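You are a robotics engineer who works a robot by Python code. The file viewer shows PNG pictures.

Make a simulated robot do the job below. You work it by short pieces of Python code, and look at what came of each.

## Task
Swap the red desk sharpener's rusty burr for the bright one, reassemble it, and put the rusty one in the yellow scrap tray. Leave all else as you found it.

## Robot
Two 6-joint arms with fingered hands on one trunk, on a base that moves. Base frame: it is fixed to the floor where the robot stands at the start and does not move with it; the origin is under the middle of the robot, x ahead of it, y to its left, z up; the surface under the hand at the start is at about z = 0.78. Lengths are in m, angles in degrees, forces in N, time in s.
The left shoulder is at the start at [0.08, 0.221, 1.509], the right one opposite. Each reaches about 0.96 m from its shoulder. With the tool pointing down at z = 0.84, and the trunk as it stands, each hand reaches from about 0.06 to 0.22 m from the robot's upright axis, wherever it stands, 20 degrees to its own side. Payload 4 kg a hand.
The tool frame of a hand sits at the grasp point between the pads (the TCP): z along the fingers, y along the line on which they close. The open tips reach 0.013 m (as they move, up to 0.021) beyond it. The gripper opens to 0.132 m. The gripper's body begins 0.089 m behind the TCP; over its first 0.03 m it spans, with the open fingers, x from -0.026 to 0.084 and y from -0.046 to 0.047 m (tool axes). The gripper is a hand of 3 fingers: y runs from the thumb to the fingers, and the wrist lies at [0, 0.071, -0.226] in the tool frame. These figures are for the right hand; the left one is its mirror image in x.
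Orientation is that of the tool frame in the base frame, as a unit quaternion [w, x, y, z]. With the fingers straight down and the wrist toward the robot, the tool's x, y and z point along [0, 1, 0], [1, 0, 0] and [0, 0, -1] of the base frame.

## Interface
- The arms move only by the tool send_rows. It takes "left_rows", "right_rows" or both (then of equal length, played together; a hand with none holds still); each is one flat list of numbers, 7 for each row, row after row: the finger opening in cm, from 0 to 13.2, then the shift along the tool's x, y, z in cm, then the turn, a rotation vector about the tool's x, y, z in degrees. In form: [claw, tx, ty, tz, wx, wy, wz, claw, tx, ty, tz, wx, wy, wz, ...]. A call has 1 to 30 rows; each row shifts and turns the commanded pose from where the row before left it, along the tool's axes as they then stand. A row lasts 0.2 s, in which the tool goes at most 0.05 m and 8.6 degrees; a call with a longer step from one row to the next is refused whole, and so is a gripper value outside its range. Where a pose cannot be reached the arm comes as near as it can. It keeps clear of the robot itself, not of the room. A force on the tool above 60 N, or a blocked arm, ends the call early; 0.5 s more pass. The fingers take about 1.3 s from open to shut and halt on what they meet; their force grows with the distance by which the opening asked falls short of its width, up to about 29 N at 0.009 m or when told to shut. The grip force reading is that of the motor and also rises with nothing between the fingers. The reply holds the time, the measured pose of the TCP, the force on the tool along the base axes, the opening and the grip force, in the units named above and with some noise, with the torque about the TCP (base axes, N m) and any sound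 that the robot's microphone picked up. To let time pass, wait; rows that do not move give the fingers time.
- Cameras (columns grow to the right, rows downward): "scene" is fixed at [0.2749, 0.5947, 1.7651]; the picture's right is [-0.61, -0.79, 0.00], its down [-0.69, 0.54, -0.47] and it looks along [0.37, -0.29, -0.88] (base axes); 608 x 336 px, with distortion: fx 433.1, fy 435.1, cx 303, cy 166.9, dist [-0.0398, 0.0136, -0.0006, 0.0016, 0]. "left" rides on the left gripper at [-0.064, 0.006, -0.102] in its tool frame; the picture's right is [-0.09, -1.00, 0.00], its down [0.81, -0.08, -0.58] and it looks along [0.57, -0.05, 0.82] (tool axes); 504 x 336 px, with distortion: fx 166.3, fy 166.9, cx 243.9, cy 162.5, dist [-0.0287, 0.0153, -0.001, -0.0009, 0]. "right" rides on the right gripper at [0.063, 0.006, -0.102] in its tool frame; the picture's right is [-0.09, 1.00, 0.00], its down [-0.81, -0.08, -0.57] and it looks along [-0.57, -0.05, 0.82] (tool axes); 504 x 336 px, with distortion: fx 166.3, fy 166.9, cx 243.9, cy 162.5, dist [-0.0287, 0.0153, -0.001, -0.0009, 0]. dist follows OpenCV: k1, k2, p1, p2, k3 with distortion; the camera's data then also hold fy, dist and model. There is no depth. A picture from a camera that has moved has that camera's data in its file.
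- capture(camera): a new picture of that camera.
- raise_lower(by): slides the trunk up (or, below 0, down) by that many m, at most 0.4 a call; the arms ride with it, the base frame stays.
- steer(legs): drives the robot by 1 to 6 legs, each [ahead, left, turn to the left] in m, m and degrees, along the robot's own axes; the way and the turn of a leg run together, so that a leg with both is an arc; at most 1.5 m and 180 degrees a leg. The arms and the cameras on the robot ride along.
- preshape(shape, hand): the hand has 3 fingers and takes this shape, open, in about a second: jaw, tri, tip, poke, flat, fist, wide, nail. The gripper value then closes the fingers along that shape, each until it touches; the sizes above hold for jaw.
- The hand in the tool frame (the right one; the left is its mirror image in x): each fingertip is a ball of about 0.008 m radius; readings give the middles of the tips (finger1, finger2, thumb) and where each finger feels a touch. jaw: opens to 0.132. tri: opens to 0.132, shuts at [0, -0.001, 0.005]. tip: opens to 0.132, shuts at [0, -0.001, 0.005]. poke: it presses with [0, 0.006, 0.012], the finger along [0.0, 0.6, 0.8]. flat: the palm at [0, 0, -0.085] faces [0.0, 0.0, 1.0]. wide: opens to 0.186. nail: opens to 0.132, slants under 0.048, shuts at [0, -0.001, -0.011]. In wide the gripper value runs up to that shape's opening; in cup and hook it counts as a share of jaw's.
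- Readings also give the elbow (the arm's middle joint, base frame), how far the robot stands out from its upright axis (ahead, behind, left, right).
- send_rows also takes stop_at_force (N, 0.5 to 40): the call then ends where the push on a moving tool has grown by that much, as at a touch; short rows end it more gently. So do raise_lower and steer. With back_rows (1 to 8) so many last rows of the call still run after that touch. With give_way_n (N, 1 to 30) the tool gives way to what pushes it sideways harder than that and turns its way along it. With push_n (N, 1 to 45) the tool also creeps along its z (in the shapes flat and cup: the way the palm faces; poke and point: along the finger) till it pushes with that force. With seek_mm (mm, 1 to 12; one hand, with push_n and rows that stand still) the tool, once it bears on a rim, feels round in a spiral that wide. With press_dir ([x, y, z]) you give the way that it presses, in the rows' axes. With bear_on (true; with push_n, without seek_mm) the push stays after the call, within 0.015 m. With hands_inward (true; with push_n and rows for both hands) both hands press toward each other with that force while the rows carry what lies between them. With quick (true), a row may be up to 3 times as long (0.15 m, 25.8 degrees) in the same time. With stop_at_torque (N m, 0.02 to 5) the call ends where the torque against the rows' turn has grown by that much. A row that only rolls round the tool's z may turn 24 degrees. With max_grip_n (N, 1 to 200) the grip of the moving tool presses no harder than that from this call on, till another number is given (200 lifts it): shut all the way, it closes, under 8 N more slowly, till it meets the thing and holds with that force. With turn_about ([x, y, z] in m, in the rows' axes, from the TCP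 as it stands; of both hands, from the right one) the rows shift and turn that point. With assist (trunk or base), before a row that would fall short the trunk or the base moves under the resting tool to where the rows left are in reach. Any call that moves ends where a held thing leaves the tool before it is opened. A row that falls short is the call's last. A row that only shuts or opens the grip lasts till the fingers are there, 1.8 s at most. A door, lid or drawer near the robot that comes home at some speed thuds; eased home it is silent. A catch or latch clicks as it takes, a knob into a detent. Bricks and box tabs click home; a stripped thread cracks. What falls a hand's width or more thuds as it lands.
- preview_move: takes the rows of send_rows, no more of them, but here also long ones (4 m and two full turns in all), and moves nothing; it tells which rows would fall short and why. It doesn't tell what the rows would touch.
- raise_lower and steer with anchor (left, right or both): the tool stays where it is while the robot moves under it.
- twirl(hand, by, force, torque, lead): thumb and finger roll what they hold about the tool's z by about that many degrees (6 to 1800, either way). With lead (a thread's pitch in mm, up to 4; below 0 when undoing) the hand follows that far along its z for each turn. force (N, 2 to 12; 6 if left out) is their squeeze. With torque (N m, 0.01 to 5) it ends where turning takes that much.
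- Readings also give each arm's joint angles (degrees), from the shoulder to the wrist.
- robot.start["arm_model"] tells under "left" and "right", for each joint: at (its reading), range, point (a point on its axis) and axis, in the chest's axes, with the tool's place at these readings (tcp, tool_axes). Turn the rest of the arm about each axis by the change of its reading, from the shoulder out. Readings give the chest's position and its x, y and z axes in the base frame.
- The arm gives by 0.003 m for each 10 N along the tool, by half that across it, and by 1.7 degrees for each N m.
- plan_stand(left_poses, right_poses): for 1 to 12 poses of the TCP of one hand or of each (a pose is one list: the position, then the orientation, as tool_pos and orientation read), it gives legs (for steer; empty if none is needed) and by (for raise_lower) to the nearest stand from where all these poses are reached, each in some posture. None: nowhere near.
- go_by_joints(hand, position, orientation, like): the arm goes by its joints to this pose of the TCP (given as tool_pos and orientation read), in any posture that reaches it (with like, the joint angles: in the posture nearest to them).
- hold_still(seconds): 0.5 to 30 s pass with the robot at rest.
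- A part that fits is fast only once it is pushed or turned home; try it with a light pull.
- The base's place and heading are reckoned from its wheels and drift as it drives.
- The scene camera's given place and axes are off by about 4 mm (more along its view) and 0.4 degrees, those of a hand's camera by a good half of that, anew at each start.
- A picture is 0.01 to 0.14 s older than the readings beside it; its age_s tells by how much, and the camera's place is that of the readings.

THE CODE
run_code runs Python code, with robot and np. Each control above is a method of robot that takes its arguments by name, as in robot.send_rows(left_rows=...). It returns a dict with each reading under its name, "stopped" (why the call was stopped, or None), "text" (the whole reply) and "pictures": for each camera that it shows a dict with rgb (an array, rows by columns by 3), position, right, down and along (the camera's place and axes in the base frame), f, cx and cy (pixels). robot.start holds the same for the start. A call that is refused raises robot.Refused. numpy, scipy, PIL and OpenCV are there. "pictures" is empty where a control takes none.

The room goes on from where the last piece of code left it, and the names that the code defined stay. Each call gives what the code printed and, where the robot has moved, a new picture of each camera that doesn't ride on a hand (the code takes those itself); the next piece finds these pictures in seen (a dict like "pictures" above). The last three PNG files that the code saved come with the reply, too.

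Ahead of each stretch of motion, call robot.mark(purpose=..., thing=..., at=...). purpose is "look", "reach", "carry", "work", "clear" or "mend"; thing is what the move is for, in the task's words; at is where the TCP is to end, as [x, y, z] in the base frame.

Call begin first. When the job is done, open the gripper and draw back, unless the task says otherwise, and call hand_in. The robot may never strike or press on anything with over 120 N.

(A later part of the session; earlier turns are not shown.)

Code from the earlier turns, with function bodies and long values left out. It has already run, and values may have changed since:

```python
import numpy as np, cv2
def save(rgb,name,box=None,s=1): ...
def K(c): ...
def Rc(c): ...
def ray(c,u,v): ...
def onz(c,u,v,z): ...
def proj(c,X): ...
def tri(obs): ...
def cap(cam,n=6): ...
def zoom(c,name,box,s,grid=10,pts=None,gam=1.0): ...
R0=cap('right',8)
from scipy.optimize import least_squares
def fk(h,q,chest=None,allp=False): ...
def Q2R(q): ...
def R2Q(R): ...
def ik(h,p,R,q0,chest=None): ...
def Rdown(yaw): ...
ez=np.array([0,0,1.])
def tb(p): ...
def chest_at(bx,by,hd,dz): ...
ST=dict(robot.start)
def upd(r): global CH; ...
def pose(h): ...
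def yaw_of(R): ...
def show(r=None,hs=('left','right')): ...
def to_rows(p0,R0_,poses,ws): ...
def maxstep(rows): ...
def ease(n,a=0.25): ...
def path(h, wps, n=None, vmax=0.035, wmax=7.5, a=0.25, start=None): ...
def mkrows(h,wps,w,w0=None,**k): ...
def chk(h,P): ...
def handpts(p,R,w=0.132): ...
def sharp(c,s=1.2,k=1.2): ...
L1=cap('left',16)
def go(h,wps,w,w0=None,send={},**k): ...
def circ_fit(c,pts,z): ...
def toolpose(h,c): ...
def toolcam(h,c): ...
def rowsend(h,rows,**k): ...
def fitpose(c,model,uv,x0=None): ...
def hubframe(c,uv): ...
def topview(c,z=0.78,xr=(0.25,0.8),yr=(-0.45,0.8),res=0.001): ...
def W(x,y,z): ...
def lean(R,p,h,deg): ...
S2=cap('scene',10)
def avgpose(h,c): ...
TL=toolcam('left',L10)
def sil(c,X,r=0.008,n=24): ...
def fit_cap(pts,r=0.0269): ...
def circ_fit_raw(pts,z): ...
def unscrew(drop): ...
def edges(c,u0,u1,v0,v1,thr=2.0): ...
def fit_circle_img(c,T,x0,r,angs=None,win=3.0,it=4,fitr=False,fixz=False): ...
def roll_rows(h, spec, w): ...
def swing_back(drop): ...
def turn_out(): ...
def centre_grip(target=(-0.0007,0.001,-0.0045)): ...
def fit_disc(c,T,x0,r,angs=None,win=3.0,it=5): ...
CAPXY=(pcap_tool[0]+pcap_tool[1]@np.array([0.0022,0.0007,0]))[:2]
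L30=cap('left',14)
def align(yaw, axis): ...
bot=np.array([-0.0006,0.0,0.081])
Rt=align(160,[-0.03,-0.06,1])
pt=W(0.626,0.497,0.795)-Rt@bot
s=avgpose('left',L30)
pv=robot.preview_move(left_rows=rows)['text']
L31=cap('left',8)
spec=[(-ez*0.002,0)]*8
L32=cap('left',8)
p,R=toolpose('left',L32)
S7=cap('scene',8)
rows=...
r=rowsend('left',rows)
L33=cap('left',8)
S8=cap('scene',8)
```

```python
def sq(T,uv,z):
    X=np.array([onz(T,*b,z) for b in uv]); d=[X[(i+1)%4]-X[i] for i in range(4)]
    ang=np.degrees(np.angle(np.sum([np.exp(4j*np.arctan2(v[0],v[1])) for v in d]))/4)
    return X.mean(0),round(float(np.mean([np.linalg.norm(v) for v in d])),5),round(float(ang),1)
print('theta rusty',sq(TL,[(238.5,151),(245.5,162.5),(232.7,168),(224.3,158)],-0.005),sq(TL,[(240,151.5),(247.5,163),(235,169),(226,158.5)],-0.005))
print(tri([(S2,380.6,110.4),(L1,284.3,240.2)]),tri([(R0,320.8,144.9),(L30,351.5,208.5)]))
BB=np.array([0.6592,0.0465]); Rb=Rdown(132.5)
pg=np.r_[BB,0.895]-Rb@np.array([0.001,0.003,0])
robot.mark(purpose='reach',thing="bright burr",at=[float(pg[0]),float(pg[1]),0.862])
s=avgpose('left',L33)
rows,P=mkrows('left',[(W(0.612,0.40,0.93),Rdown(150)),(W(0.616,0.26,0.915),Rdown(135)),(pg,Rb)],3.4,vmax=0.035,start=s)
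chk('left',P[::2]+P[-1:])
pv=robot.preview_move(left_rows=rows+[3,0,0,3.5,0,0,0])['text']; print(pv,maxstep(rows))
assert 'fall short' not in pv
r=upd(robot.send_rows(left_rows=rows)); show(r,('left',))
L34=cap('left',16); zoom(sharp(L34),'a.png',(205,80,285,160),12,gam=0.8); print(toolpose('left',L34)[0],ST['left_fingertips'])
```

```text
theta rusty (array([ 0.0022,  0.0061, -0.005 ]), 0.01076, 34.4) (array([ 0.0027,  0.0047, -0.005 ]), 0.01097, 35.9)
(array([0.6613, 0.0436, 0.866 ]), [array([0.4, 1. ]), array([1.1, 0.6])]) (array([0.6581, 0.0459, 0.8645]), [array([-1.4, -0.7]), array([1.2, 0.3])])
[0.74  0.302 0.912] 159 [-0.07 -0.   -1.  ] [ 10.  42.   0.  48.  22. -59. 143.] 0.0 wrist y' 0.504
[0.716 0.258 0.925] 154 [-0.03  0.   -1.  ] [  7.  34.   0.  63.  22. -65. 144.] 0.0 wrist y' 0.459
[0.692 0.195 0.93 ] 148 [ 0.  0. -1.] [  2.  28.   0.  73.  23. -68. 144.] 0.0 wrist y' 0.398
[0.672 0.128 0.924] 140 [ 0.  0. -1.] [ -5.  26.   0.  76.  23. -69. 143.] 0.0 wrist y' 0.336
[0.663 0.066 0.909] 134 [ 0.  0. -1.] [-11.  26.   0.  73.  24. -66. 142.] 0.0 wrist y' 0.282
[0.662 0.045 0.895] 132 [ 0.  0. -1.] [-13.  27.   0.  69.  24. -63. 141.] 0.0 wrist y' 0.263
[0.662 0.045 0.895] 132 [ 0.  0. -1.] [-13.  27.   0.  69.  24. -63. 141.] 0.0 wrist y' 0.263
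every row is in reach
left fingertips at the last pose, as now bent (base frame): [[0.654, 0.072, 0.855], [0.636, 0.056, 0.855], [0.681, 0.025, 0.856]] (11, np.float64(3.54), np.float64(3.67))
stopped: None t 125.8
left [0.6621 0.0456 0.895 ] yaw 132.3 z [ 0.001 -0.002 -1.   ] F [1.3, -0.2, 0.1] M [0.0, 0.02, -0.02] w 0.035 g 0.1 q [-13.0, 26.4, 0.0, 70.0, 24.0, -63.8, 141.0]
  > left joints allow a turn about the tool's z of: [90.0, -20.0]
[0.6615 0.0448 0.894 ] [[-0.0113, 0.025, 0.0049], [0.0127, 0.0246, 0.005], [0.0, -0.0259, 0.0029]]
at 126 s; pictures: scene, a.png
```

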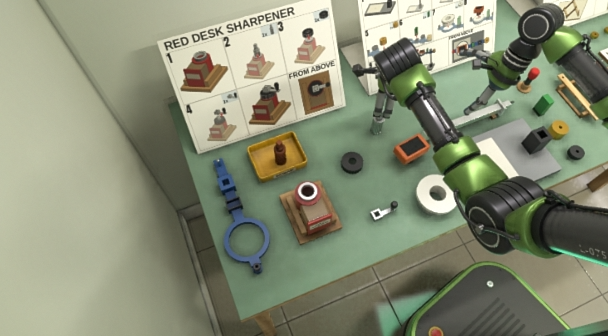

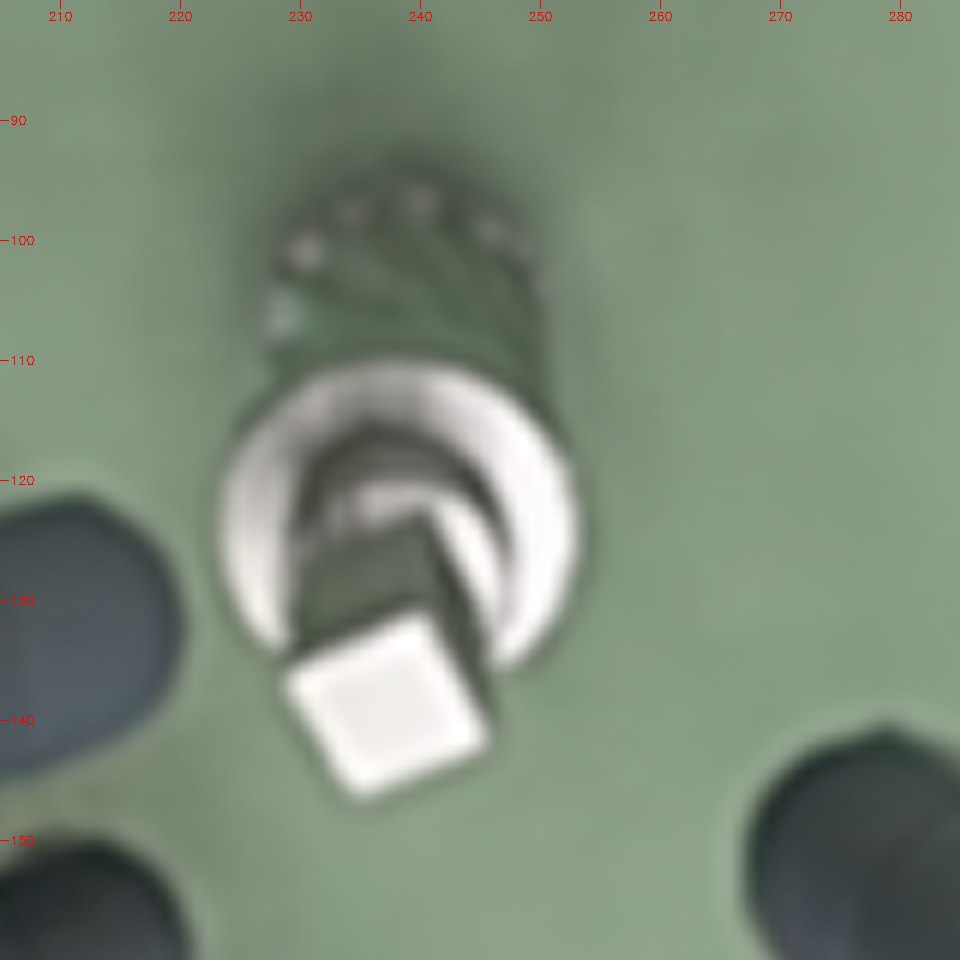

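```python
zt=0.8945
s34=[(240.3,131),(245.8,142),(234.6,146.8),(228.4,136.4)]
for z in [0.024,0.027,0.030]: print(round(zt-z,4),sq(TL,s34,z))
for z in [0.054,0.057,0.060]:
    x,E,e=fit_circle_img(L34,TL,[(z-0.057)*0.4+0.0005,0.006,z],0.0145,angs=np.r_[45:316:6],fitr=True,fixz=True,win=2.5); print('shoulder',round(zt-z,4),x,round(e,2))
print('bottom',circ_fit(TL,[(228,105.5),(230.3,100.5),(234.3,97.5),(240,96.2),(246,98.8),(249.5,103)],zt-0.781))
print('neck top',[circ_fit(TL,[(229.5,127),(232,121.8),(238,119.8),(244,122),(247.2,128),(246.5,134)],z) for z in (0.045,0.048)])
print('burr rusty in tray',sq(TL,[(244.3,128.3),(249,138),(238.5,142),(233.3,132)],0.035))
```

```text
0.8705 (array([0.0007, 0.0057, 0.024 ]), 0.01099, 30.8)
0.8675 (array([0.0023, 0.0057, 0.027 ]), 0.01126, 30.8)
0.8645 (array([0.0038, 0.0057, 0.03  ]), 0.01152, 30.8)
shoulder 0.8405 [0.0004 0.0059 0.054  0.0145] 0.1
shoulder 0.8375 [0.0016 0.0059 0.057  0.0148] 0.09
shoulder 0.8345 [0.0029 0.0059 0.06   0.0151] 0.1
bottom (array([0.0022, 0.0061]), np.float64(0.0147), np.float64(0.0002))
neck top [(array([0.0008, 0.0054]), np.float64(0.0089), np.float64(0.0005)), (array([0.0022, 0.0054]), np.float64(0.0091), np.float64(0.0005))]
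burr rusty in tray (array([0.0021, 0.0024, 0.035 ]), 0.01056, 28.1)
at 126 s; pictures: none, as the robot has not moved
```

```python
r=rowsend('left',[[3.2,0.02,0.08,0.6,0,0,0],[2.9,0.02,0.1,1.0,0,0,0],[2.6,0.01,0.05,0.9,0,0,0],[2.4,0,0,0.5,0,0,0],[2.0,0,0,0,0,0,0]])
L35=cap('left',12); zoom(sharp(L35),'a.png',(205,90,285,180),10,gam=0.8); print(toolpose('left',L35)[0],ST['left_fingertips'])
```

```text
stopped: None t 127.3
left [0.6613 0.0468 0.8638] yaw 132.3 z [ 0.001 -0.002 -1.   ] F [-0.2, 0.1, 0.3] M [-0.05, -0.02, 0.0] w 0.0208 g 0.1 q [-12.9, 26.5, 0.0, 64.8, 25.2, -59.1, 138.4]
  > left joints allow a turn about the tool's z of: [70.0, -20.0]
[0.6618 0.0453 0.8633] [[-0.0114, 0.0173, 0.0053], [0.0119, 0.018, 0.0047], [-0.0004, -0.0183, 0.003]]
at 127 s; pictures: scene, a.png
```

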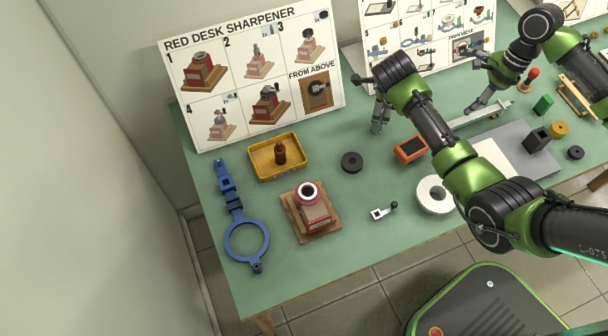

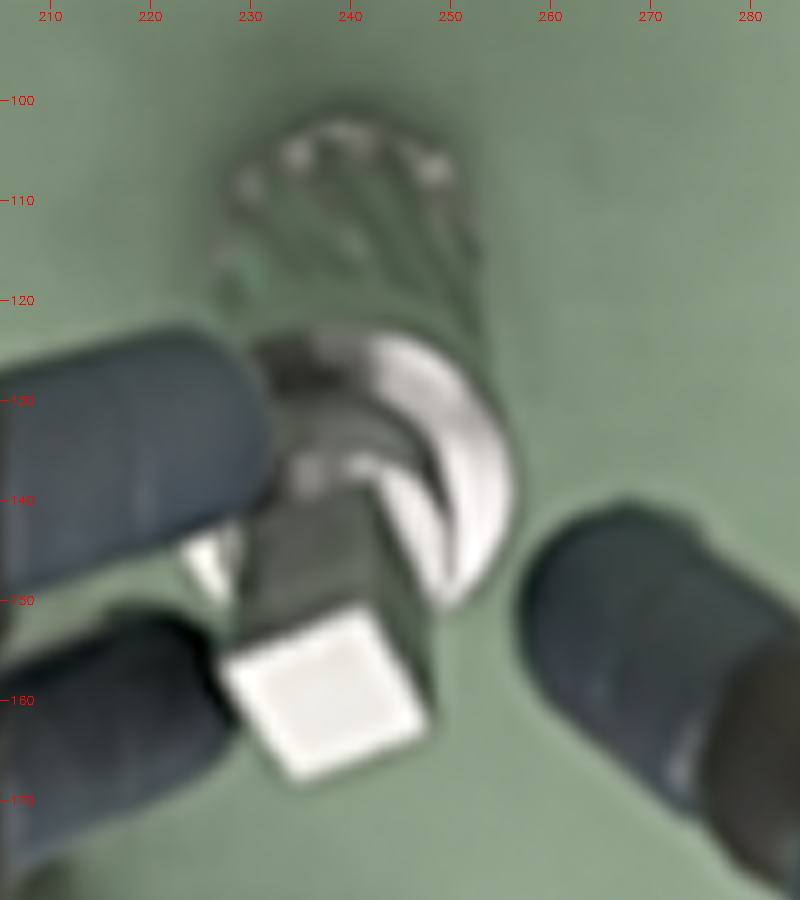

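```python
s35=[(241.6,150.4),(248.1,162.7),(234.6,168.4),(226.7,156.7)]
for z in [-0.007,-0.005,-0.003]: print(sq(TL,s35,z))
print('bottom',circ_fit(TL,[(227,115.5),(229.7,108.3),(234.5,104.5),(240.5,102.7),(248.5,106),(252.5,114)],0.083))
print('neck top',[circ_fit(TL,[(233,136.8),(238,135.2),(243,135.6),(247.5,139.5),(249.8,146)],z) for z in (0.012,0.015,0.018)])
print('shoulder',[circ_fit(TL,[(231,124.6),(240,122.5),(249,125.3),(254.5,132),(256.2,140),(253,148),(223,144)],z) for z in (0.024,0.027,0.030)])
```

```text
(array([ 0.0005,  0.0044, -0.007 ]), 0.01105, 31.4)
(array([ 0.0018,  0.0044, -0.005 ]), 0.01129, 31.4)
(array([ 0.0032,  0.0043, -0.003 ]), 0.01152, 31.4)
bottom (array([0.0016, 0.0045]), np.float64(0.0145), np.float64(0.0004))
neck top [(array([-0.0006,  0.004 ]), np.float64(0.0083), np.float64(0.0003)), (array([0.0011, 0.004 ]), np.float64(0.0086), np.float64(0.0003)), (array([0.0028, 0.0039]), np.float64(0.0088), np.float64(0.0003))]
shoulder [(array([0.0006, 0.0042]), np.float64(0.0146), np.float64(0.0002)), (array([0.0022, 0.0042]), np.float64(0.0149), np.float64(0.0002)), (array([0.0037, 0.0041]), np.float64(0.0153), np.float64(0.0002))]
at 127 s; pictures: none, as the robot has not moved
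```

```python
r=rowsend('left',[[1.6,0,0.08,-0.08,0,0,0],[0,0,0,0,0,0,0],[0,0,0,0,0,0,0],[0,0,0,0,0,0,0]],max_grip_n=11)
L36=cap('left',12); zoom(sharp(L36),'a.png',(205,90,285,180),10,gam=0.8); print(toolpose('left',L36)[0],ST['left_fingertips'])
```

```text
stopped: None t 129.2
left [0.6598 0.0483 0.8647] yaw 132.3 z [ 0.  0. -1.] F [-0.2, -0.2, 0.8] M [0.02, 0.05, 0.04] w 0.003 g 8.7 q [-12.8, 26.4, 0.0, 65.2, 25.1, -59.5, 138.6]
  > left_mean force: [-0.64, 0.2, 0.63]
  > left_touch: [[-0.0072, 0.0049, 0.0128], [0.0085, 0.0081, 0.0096], [0.0029, -0.0036, 0.0036]]
  > right_mean force: [-0.32, 0.04, 0.07]
  > left joints allow a turn about the tool's z of: [70.0, -20.0]
[0.6604 0.0467 0.8644] [[-0.0119, 0.0074, 0.0042], [0.0127, 0.0123, 0.0065], [0.0006, -0.0102, 0.0033]]
at 129 s; pictures: scene, a.png
```

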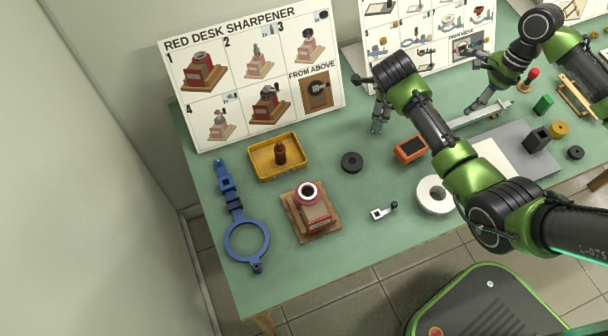

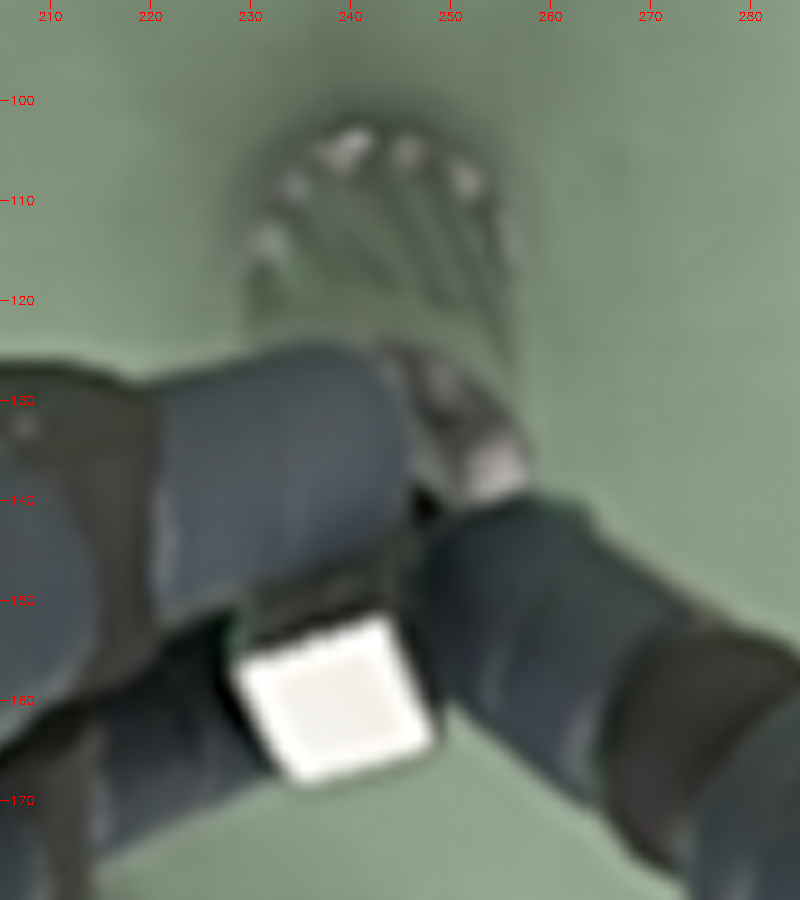

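```python
robot.mark(purpose='carry',thing="bright burr",at=[0.601,0.326,0.965])
r=rowsend('left',[[0,0,0,-0.2,0,0,0],[0,0,0,-0.4,0,0,0],[0,0,0,-0.5,0,0,0],[0,0,0,-0.4,0,0,0]],max_grip_n=12)
L37=cap('left',12); zoom(sharp(L37),'a.png',(205,90,285,180),10,gam=0.8); print(toolpose('left',L37)[0],ST['left_fingertips'])
```

```text
stopped: None t 130.5
left [0.6605 0.048  0.8801] yaw 132.3 z [ 0.001 -0.002 -1.   ] F [-0.5, 0.2, -0.7] M [0.0, 0.0, 0.02] w 0.0026 g 11.5 q [-12.8, 26.1, 0.0, 68.3, 24.5, -61.9, 139.9]
  > left_touch: [[-0.0057, 0.0008, 0.0067], [0.0097, 0.0067, 0.0068], [0.0037, -0.0042, 0.0037]]
  > left joints allow a turn about the tool's z of: [80.0, -20.0]
[0.6605 0.0462 0.881 ] [[-0.0122, 0.0037, 0.0039], [0.0127, 0.0123, 0.0065], [0.0, -0.0093, 0.0028]]
at 131 s; pictures: scene, a.png
```

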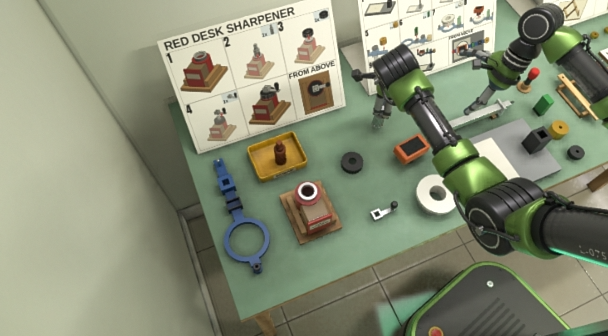

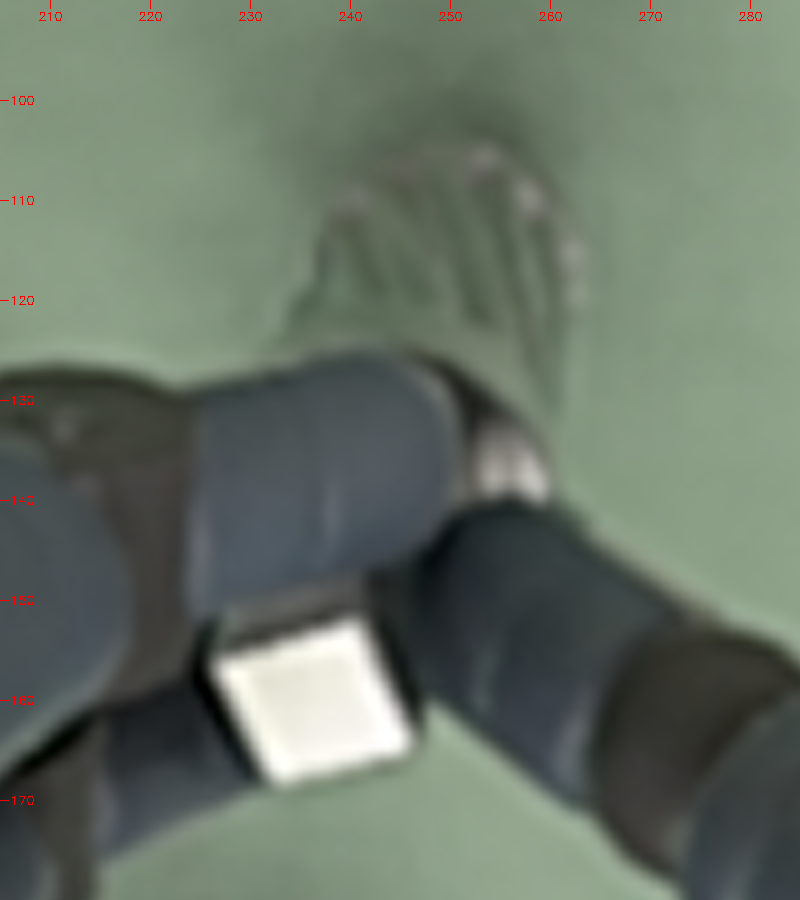

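```python
def burr_axis(top_uv,bot_uv,L=0.0875,zt=-0.0045):
    top,side,ang=sq(TL,top_uv,zt)
    def f(x):
        ax=np.array([x[0],x[1],1.]); ax/=np.linalg.norm(ax); b=top+L*ax
        out=[]
        for u,v in bot_uv:
            d=ray(TL,u,v); t=((b-TL['position'])@ax)/(d@ax); out.append(np.linalg.norm(TL['position']+t*d-b)-0.0145)
        return np.array(out)*1000
    s=least_squares(f,[0,0]); ax=np.array([*s.x,1.]); ax/=np.linalg.norm(ax)
    return top,ax,top+L*ax,side,ang,np.abs(s.fun).max().round(2)
print(burr_axis(s35,[(227,115.5),(229.7,108.3),(234.5,104.5),(240.5,102.7),(248.5,106),(252.5,114)],zt=-0.0053))
print(burr_axis([(241.3,151.4),(246.7,164.6),(232.7,168.7),(225.9,155.9)],[(237.5,114),(240.3,109),(247,105.3),(253.5,105),(258.5,109),(262.5,115),(262.8,120)]))
r=upd(robot.raise_lower(by=0.07)); show(r)
L38=cap('left',12); zoom(sharp(L38),'a.png',(205,90,285,180),10,gam=0.8); print(toolpose('left',L38)[0],ST['left_fingertips'])
S9=cap('scene',8); zoom(S9,'b.png',(355,80,415,140),12)
```

```text
(array([ 0.0016,  0.0044, -0.0053]), array([-0.0033,  0.0018,  1.    ]), array([0.0013, 0.0045, 0.0822]), 0.01125, 31.4, np.float64(0.35))
(array([ 0.0028,  0.0051, -0.0045]), array([-0.0047, -0.1366,  0.9906]), array([ 0.0023, -0.0069,  0.0822]), 0.01149, 24.9, np.float64(0.53))
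stopped: None t 132.0
left [0.6594 0.0478 0.9502] yaw 132.3 z [ 0.001 -0.002 -1.   ] F [0.7, 0.0, -1.3] M [0.01, -0.01, -0.05] w 0.0025 g 11.7 q [-12.8, 26.0, 0.0, 68.4, 24.5, -61.9, 139.9]
right [ 0.5781 -0.175   0.9644] yaw -37.8 z [ 0.519  0.01  -0.855] F [0.1, 0.0, 0.0] M [0.0, -0.02, 0.01] w 0.1316 g 0.1 q [-0.9, 7.7, 0.0, 96.3, 22.2, -106.1, 34.2]
  > left_touch: [[-0.0065, 0.0014, 0.0079], [0.0093, 0.0073, 0.0076], [0.003, -0.0037, 0.0042]]
[0.6611 0.0461 0.9509] [[-0.0122, 0.0037, 0.0039], [0.0127, 0.0123, 0.0065], [0.0, -0.0093, 0.0028]]
at 132 s; pictures: scene, a.png, b.png
```

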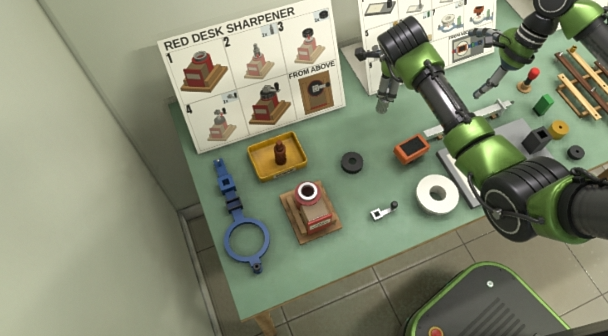

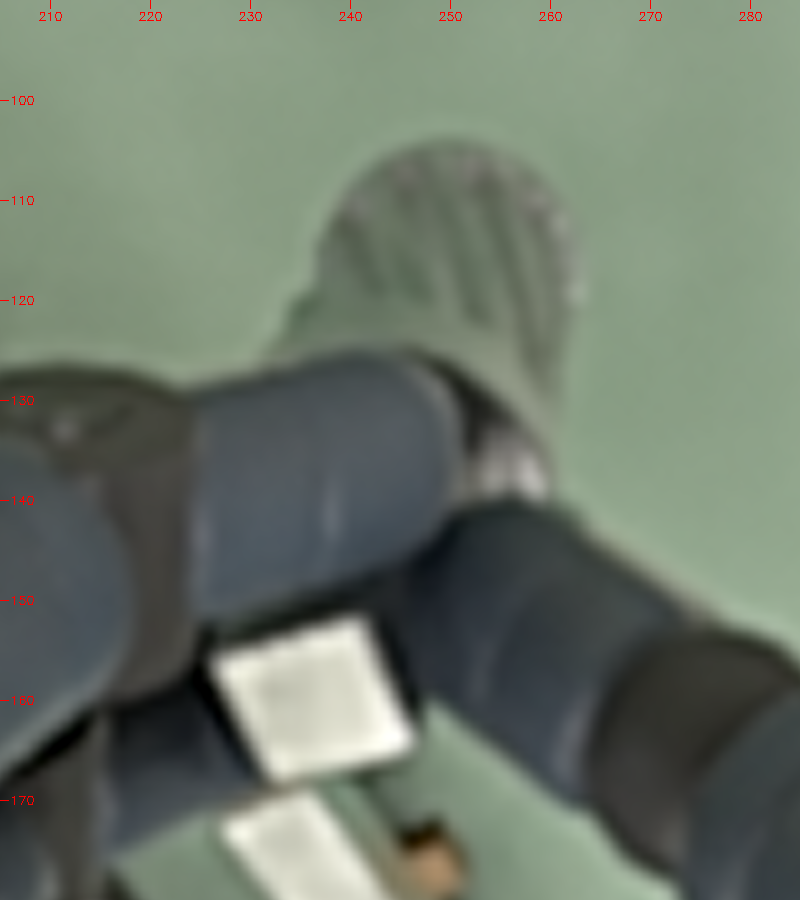

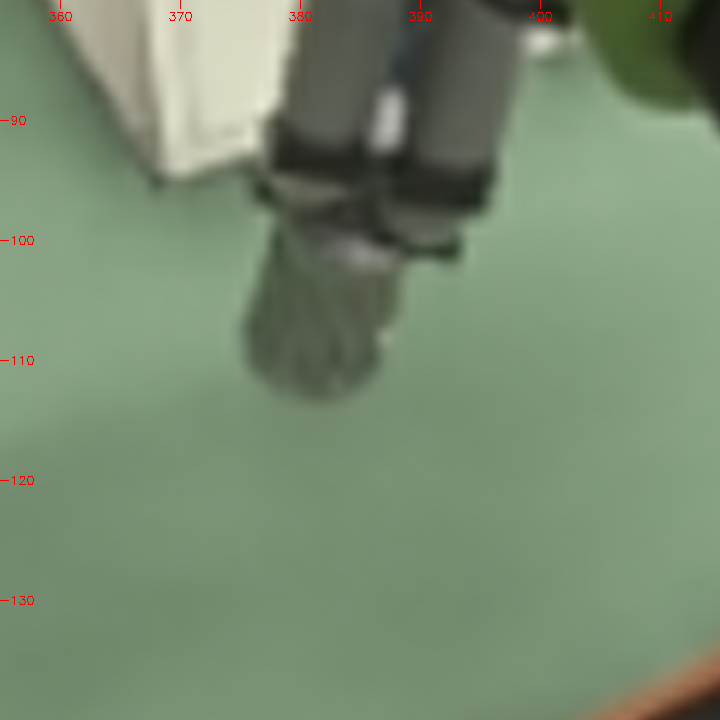

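```python
bax=np.array([-0.005,-0.137,0.9906]); bot=np.array([0.0023,-0.0069,0.0822])
Ri=align(141,bax); pi_=np.array([0.598,0.328,0.880])-Ri@bot
s=avgpose('left',L38)
rows,P=mkrows('left',[(np.array([0.615,0.24,0.978]),align(139,bax*[1,0.8,1])),(pi_+[0.001,-0.01,0.010],Ri),(pi_,Ri)],0,vmax=0.035,start=s)
pv=robot.preview_move(left_rows=rows)['text']; print(pv,maxstep(rows),pi_)
assert 'fall short' not in pv
print([ (p+R@bot).round(3) for p,R in P])
robot.mark(purpose='carry',thing="bright burr into the sharpener",at=[float(pi_[0]),float(pi_[1]),0.895])
r=upd(robot.send_rows(left_rows=rows)); show(r,('left',))
L39=cap('left',16); zoom(sharp(L39),'a.png',(210,70,290,180),10,gam=0.8); print(toolpose('left',L39)[0],ST['left_fingertips'])
S10=cap('scene',10); zoom(S10,'b.png',(280,160,340,220),14)
```

```text
every row is in reach
left fingertips at the last pose, as now bent (base frame): [[0.605, 0.34, 0.959], [0.584, 0.326, 0.958], [0.608, 0.322, 0.958]] (12, np.float64(3.43), np.float64(1.51)) [0.6031 0.3273 0.9624]
[array([0.662, 0.045, 0.87 ]), array([0.656, 0.061, 0.874]), array([0.648, 0.088, 0.88 ]), array([0.639, 0.12 , 0.886]), array([0.631, 0.153, 0.891]), array([0.623, 0.185, 0.894]), array([0.616, 0.218, 0.895]), array([0.609, 0.251, 0.895]), array([0.604, 0.285, 0.894]), array([0.6  , 0.312, 0.891]), array([0.598, 0.324, 0.885]), array([0.598, 0.328, 0.88 ])]
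stopped: None t 135.4
left [0.5998 0.3267 0.9629] yaw 141.3 z [-0.11   0.082 -0.991] F [0.5, -0.1, -1.0] M [0.03, 0.0, -0.01] w 0.0015 g 12.2 q [15.1, 19.6, 0.0, 81.5, 25.8, -81.6, 126.9]
  > left_touch: [[-0.0062, 0.0023, 0.009], [0.0079, 0.008, 0.0075], [0.0028, -0.0037, 0.0039]]
  > left joints allow a turn about the tool's z of: [60.0, -40.0]
[0.6015 0.327  0.9634] [[-0.0119, 0.0032, 0.0049], [0.0117, 0.011, 0.0063], [0.0, -0.0093, 0.0028]]
at 135 s; pictures: scene, a.png, b.png
```

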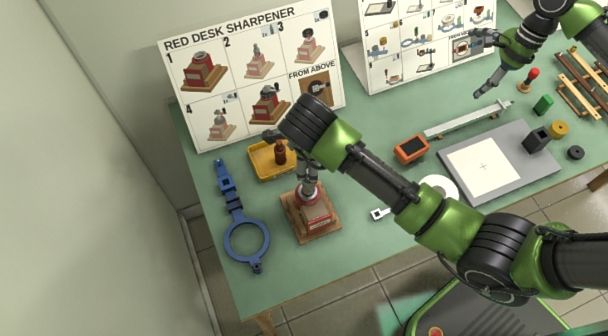

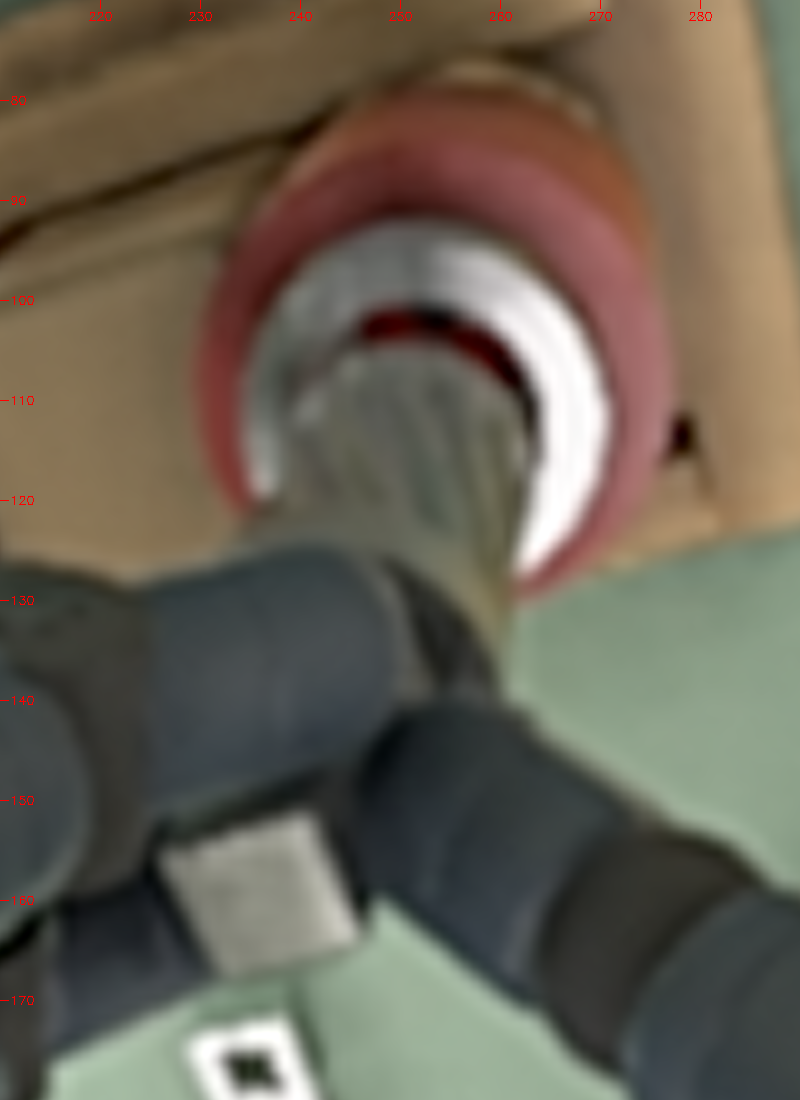

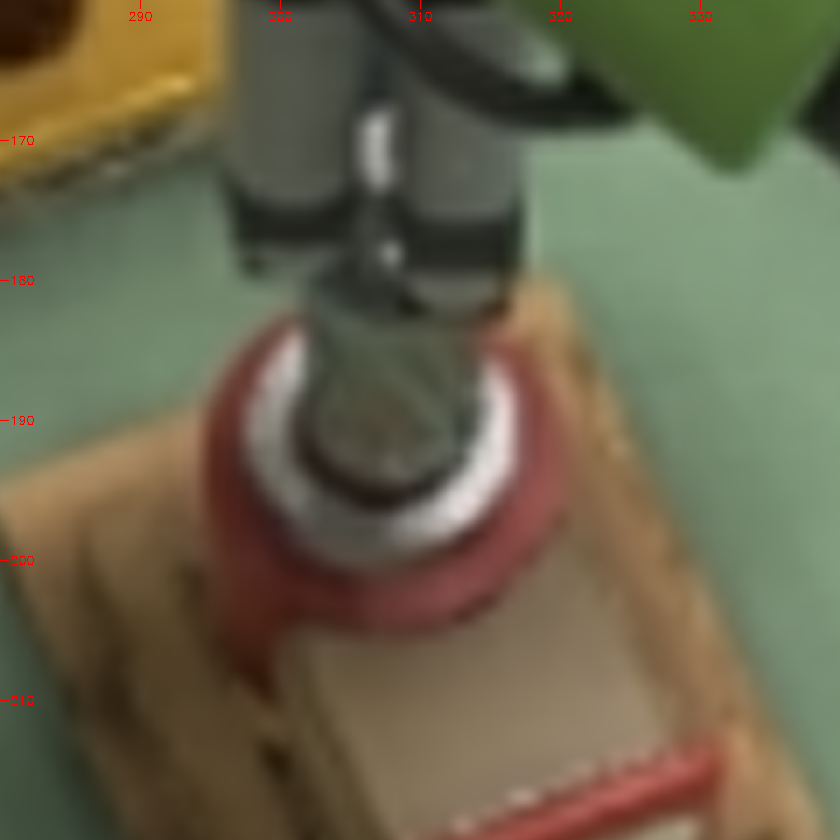

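```python
p,R=toolpose('left',L39)
top,ax,b,side,ang,e=burr_axis([(241.3,150.8),(246.6,164),(232.5,168),(225.7,155.3)],[(237.5,114),(240.3,109),(244,105.8),(250,104.1),(256,105.3),(261,109.5),(263,116)])
print(top,ax,b,e,'world axis',R@ax,'bottom',p+R@b)
Lw=dict(L39)
for z in [0.869,0.871,0.873]:
    xo,E,e=fit_circle_img(L39,Lw,[0.598,0.328,z],0.0215,angs=np.r_[-60:160:5],fitr=True,fixz=True,win=2.0)
    xi,E2,e2_=fit_circle_img(L39,Lw,[0.598,0.328,z],0.0147,angs=np.r_[-40:80:5],fitr=False,fixz=True,win=1.8)
    xb,E3,e3=fit_circle_img(L39,Lw,[0.598,0.328,z-0.012],0.0295,angs=np.r_[-80:160:5],fitr=True,fixz=True,win=2.0)
    print(z,xo,round(e,2),xi,round(e2_,2),xb,round(e3,2))
t=np.linspace(0,2*np.pi,40)
Bw=p+R@b
zoom(L39,'a.png',(222,75,284,140),15,gam=0.8,pts=list(E)+list(E2)+list(E3)+list(proj(L39,Bw+0.0145*np.c_[np.cos(t),np.sin(t),0*t])))
```

```text
[ 0.0022  0.0052 -0.0045] [-0.0098 -0.1418  0.9898] [ 0.0014 -0.0072  0.0821] 0.47 world axis [ 0.0098  0.0019 -1.    ] bottom [0.5974 0.3283 0.881 ]
0.869 [0.5984 0.3288 0.869  0.0218] 0.19 [0.5984 0.3285 0.869  0.0147] 0.0 [0.5984 0.3283 0.857  0.03  ] 0.13
0.871 [0.5989 0.3292 0.871  0.0216] 0.2 [0.5987 0.3289 0.871  0.0147] 0.05 [0.5989 0.3287 0.859  0.0297] 0.13
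0.873 [0.5994 0.3297 0.873  0.0214] 0.18 [0.5991 0.3293 0.873  0.0147] 0.05 [0.5994 0.3291 0.861  0.0295] 0.18
at 135 s; pictures: a.png
```

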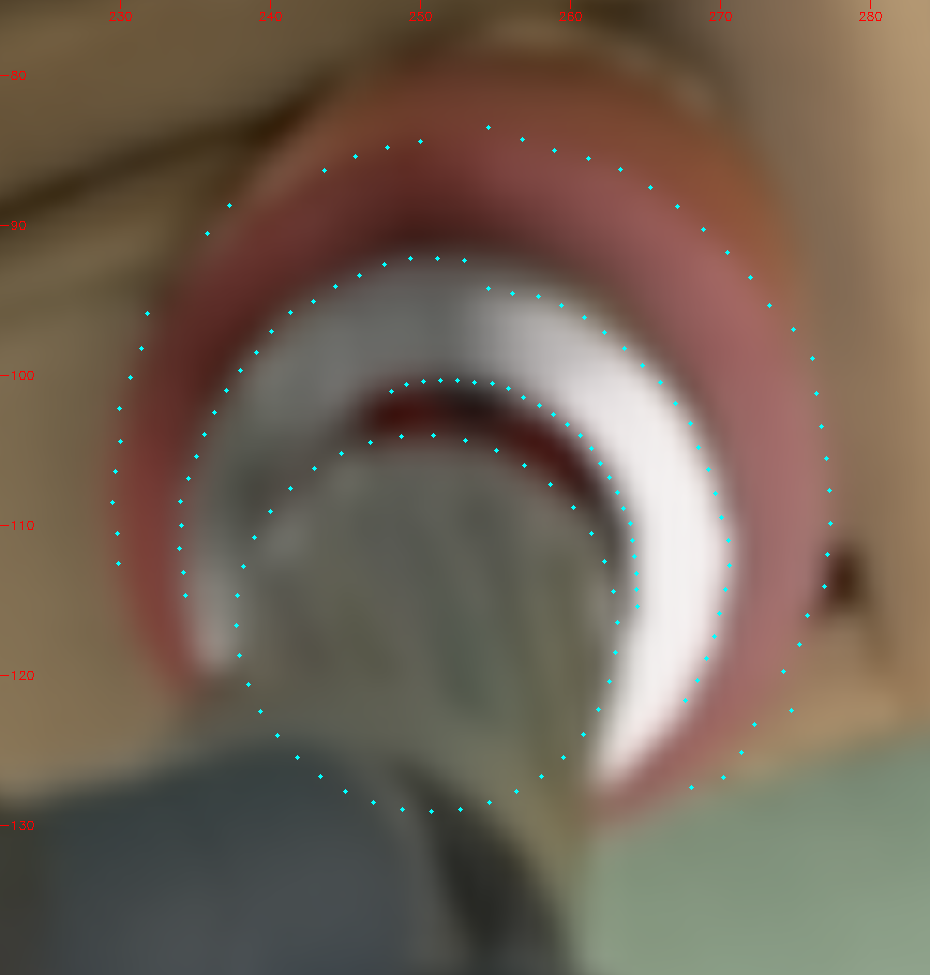

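```python
robot.mark(purpose='work',thing="bright burr into the sharpener",at=[0.603,0.328,0.895])
spec=[(np.array([0.0013,0.0006,-0.002]),0)]+[(-ez*0.0025,0)]*8
r=rowsend('left',roll_rows('left',spec,0),stop_at_force=2.5)
L40=cap('left',12); zoom(sharp(L40),'a.png',(210,70,290,180),10,gam=0.8); print(toolpose('left',L40)[0],ST['left_fingertips'])
S11=cap('scene',8); zoom(S11,'b.png',(280,160,340,220),14)
```

```text
stopped: None t 137.8
left [0.6005 0.3282 0.9393] yaw 141.3 z [-0.11   0.082 -0.991] F [0.2, -0.3, -1.8] M [0.01, -0.03, 0.02] w 0.0007 g 12.4 q [15.2, 19.6, 0.0, 77.6, 26.2, -78.1, 125.1]
  > left_touch: [[-0.0056, 0.0016, 0.0096], [0.0082, 0.0084, 0.0089], [0.0034, -0.0044, 0.0055]]
  > left joints allow a turn about the tool's z of: [80.0, -40.0]
[0.6037 0.3273 0.9391] [[-0.0119, 0.0032, 0.0049], [0.0119, 0.0119, 0.0059], [0.0006, -0.0094, 0.0044]]
at 138 s; pictures: scene, a.png, b.png
```

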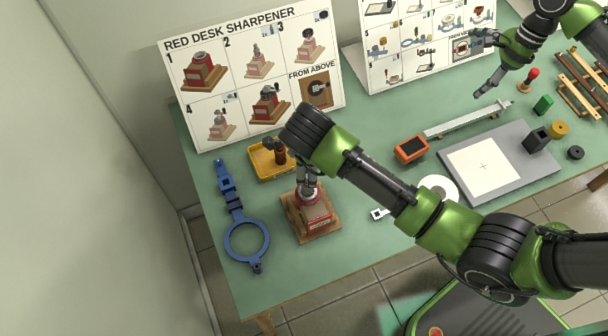

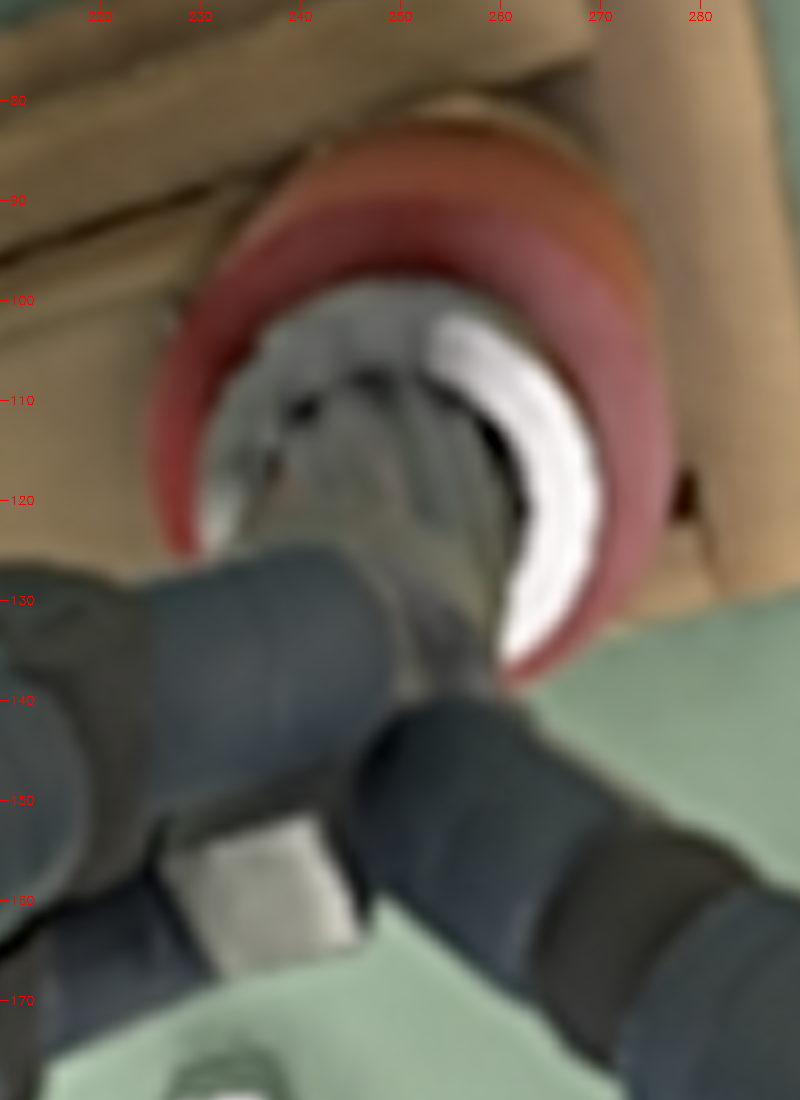

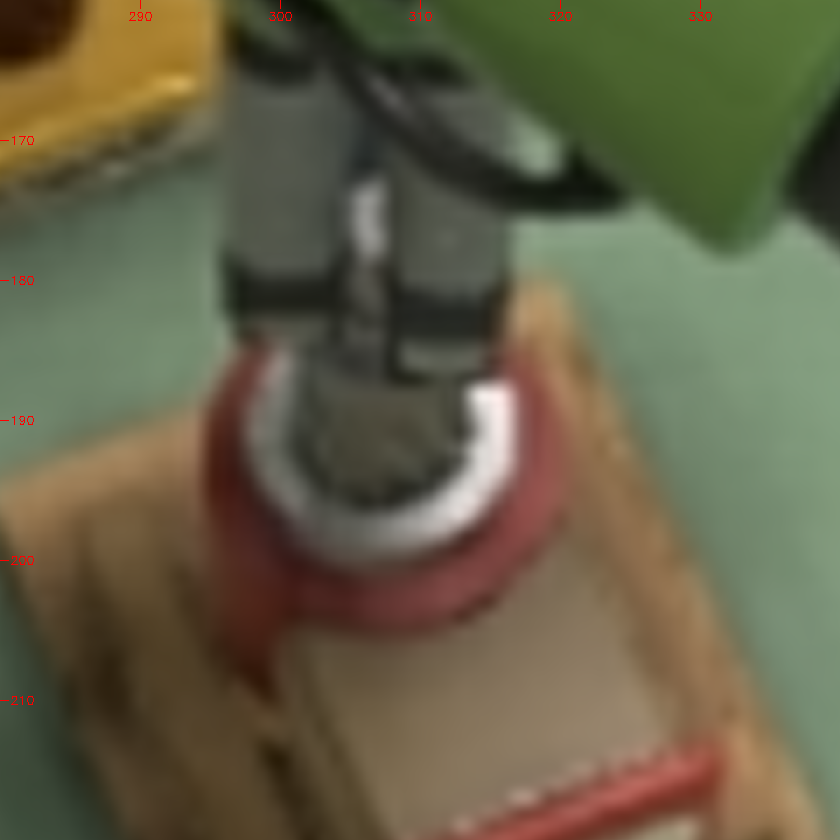

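```python
spec=[(-ez*0.005,0)]*7+[(-ez*0.003,0)]*2+[(-ez*0.002,0)]*6
r=rowsend('left',roll_rows('left',spec,0),stop_at_force=4)
L41=cap('left',12); zoom(sharp(L41),'a.png',(200,80,290,180),10,gam=0.8); print(toolpose('left',L41)[0],ST['left_fingertips'])
```

```text
stopped: stopped in row 15 (left hand): the force on the tool changed by as much as was asked; the commanded pose now lies on the row's line, as far along as the tool got t 141.4
left [0.6028 0.328  0.8918] yaw 141.3 z [-0.11   0.082 -0.991] F [-0.2, -0.4, 0.0] M [-0.01, -0.02, 0.01] w 0.0006 g 11.4 q [15.1, 20.2, 0.0, 68.7, 27.1, -70.8, 121.4]
  > left_touch: [[-0.0059, 0.0009, 0.0097], [0.0075, 0.0079, 0.0086], [0.0033, -0.0042, 0.0047]]
  > left joints allow a turn about the tool's z of: [80.0, -40.0]
  > stopped in row 15 (left hand): the force on the tool changed by as much as was asked; the commanded pose now lies on the row's line, as far along as the tool got
[0.6031 0.3252 0.8916] [[-0.0119, 0.0032, 0.0049], [0.0119, 0.0119, 0.0059], [0.0006, -0.0094, 0.0044]]
at 141 s; pictures: scene, a.png
```

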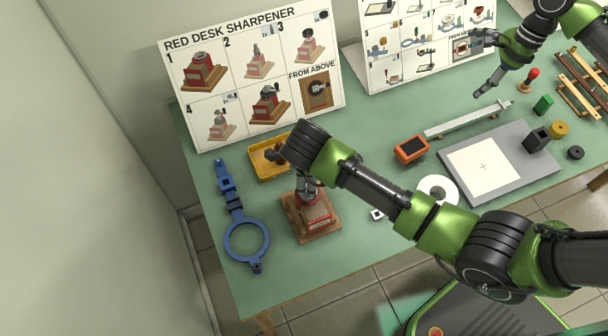

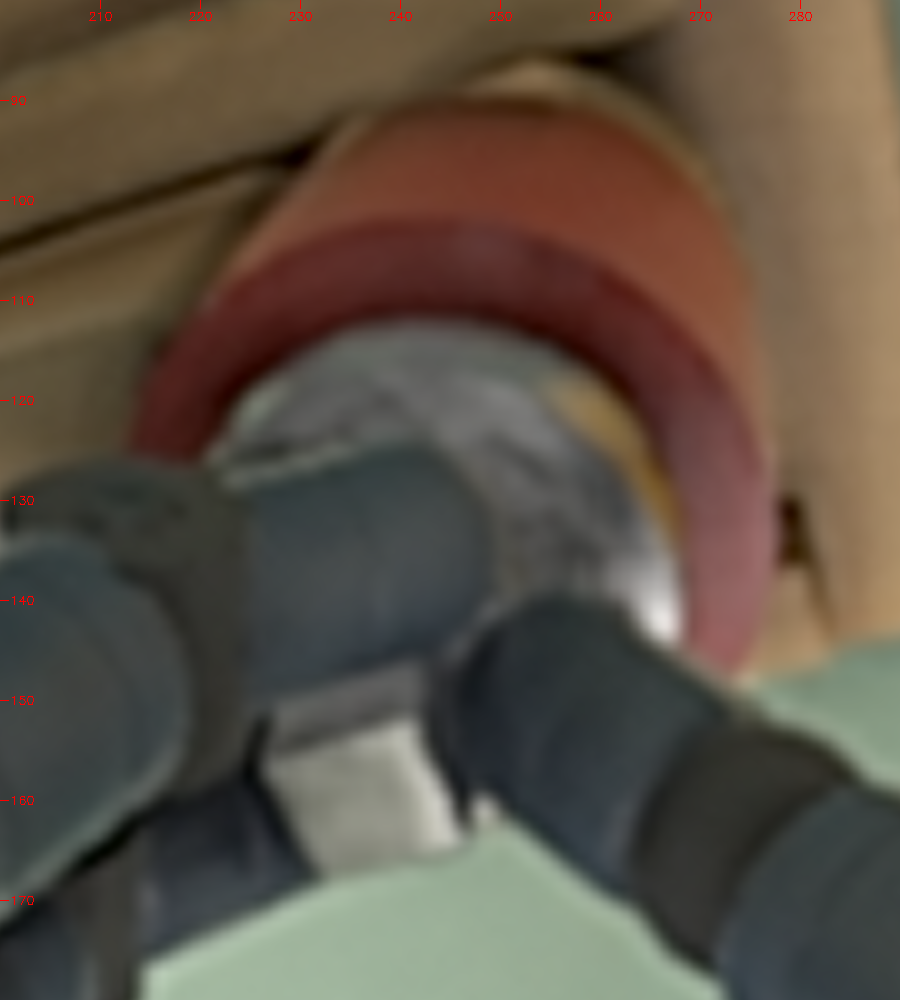

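```python
robot.mark(purpose='clear',thing="bright burr",at=[0.598,0.328,0.926])
s=avgpose('left',L41)
rows,P=mkrows('left',[(s[0]+[-0.001,0,0.018],align(141,bax*[1,0.6,1])),(np.array([0.599,0.326,0.927]),141)],4.0,vmax=0.012,start=s)
a_=np.vstack([[[0.7,0,0,0,0,0,0],[1.5,0,0,0,0,0,0],[2.8,0,0,0,0,0,0]],np.array(rows).reshape(-1,7)])
r=rowsend('left',a_)
L42=cap('left',14); zoom(sharp(L42),'a.png',(205,80,290,160),11,gam=0.8); print(toolpose('left',L42)[0])
```

```text
stopped: None t 144.2
left [0.5961 0.3274 0.9274] yaw 140.9 z [ 0.  0. -1.] F [0.1, -0.4, -0.4] M [0.01, 0.02, -0.01] w 0.041 g 0.1 q [18.2, 16.0, 0.0, 79.5, 34.2, -74.1, 119.5]
  > left joints allow a turn about the tool's z of: [80.0, -40.0]
[0.5985 0.3264 0.9278]
at 144 s; pictures: scene, a.png
```

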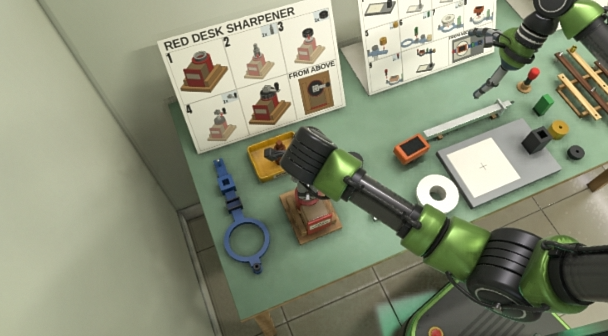

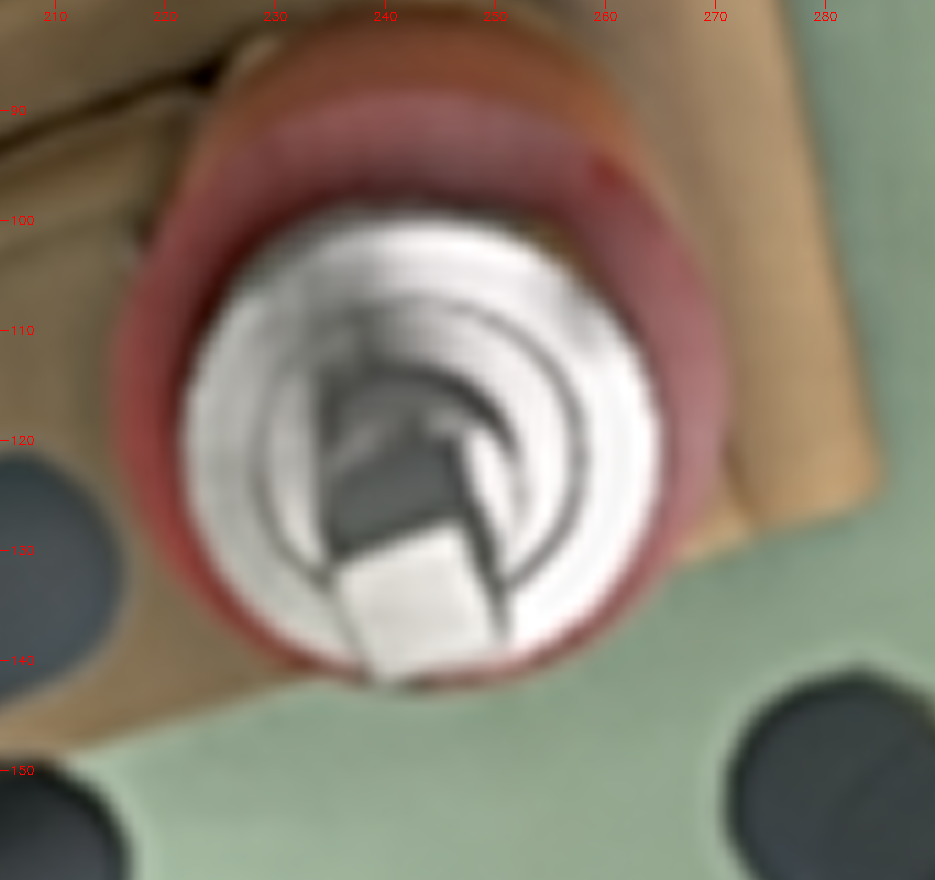

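```python
s42=[(246.5,127.3),(251,137.8),(239.2,142.2),(235,131.8)]
print('shank',sq(TL,s42,0.0288),yaw_of(toolpose('left',L42)[1]))
robot.mark(purpose='reach',thing="sharpener's cap",at=[float(CAPXY[0]),float(CAPXY[1]),0.796])
s=avgpose('left',L42)
go('left',[(W(0.515,0.40,0.925),145),(W(0.545,0.345,0.87),150),([*CAPXY,0.83],152)],7.2,4.0,vmax=0.03,start=s)
L43=cap('left',10); x,E,e=fit_circle_img(L43,TL,[0,0,0.031],0.0269,win=4.5); print(x,e,toolpose('left',L43)[0])
zoom(L43,'a.png',(195,75,300,195),7,gam=0.6,pts=E)
```

```text
shank (array([-0.0013,  0.0012,  0.0288]), 0.0107, 26.9) 140.97927173927386
stopped: None t 146.8
left [0.6236 0.1676 0.8315] yaw 151.8 z [-0.003  0.001 -1.   ] F [0.8, 0.1, 0.7] M [0.04, -0.01, 0.01] w 0.0703 g 0.0 q [-2.4, 18.0, 0.0, 60.1, 23.9, -43.7, 141.9]
  > left joints allow a turn about the tool's z of: [70.0, -10.0]
[0.0003 0.0036 0.0298 0.0269] 0.2011140404569825 [0.6236 0.167  0.83  ]
at 147 s; pictures: scene, a.png
```

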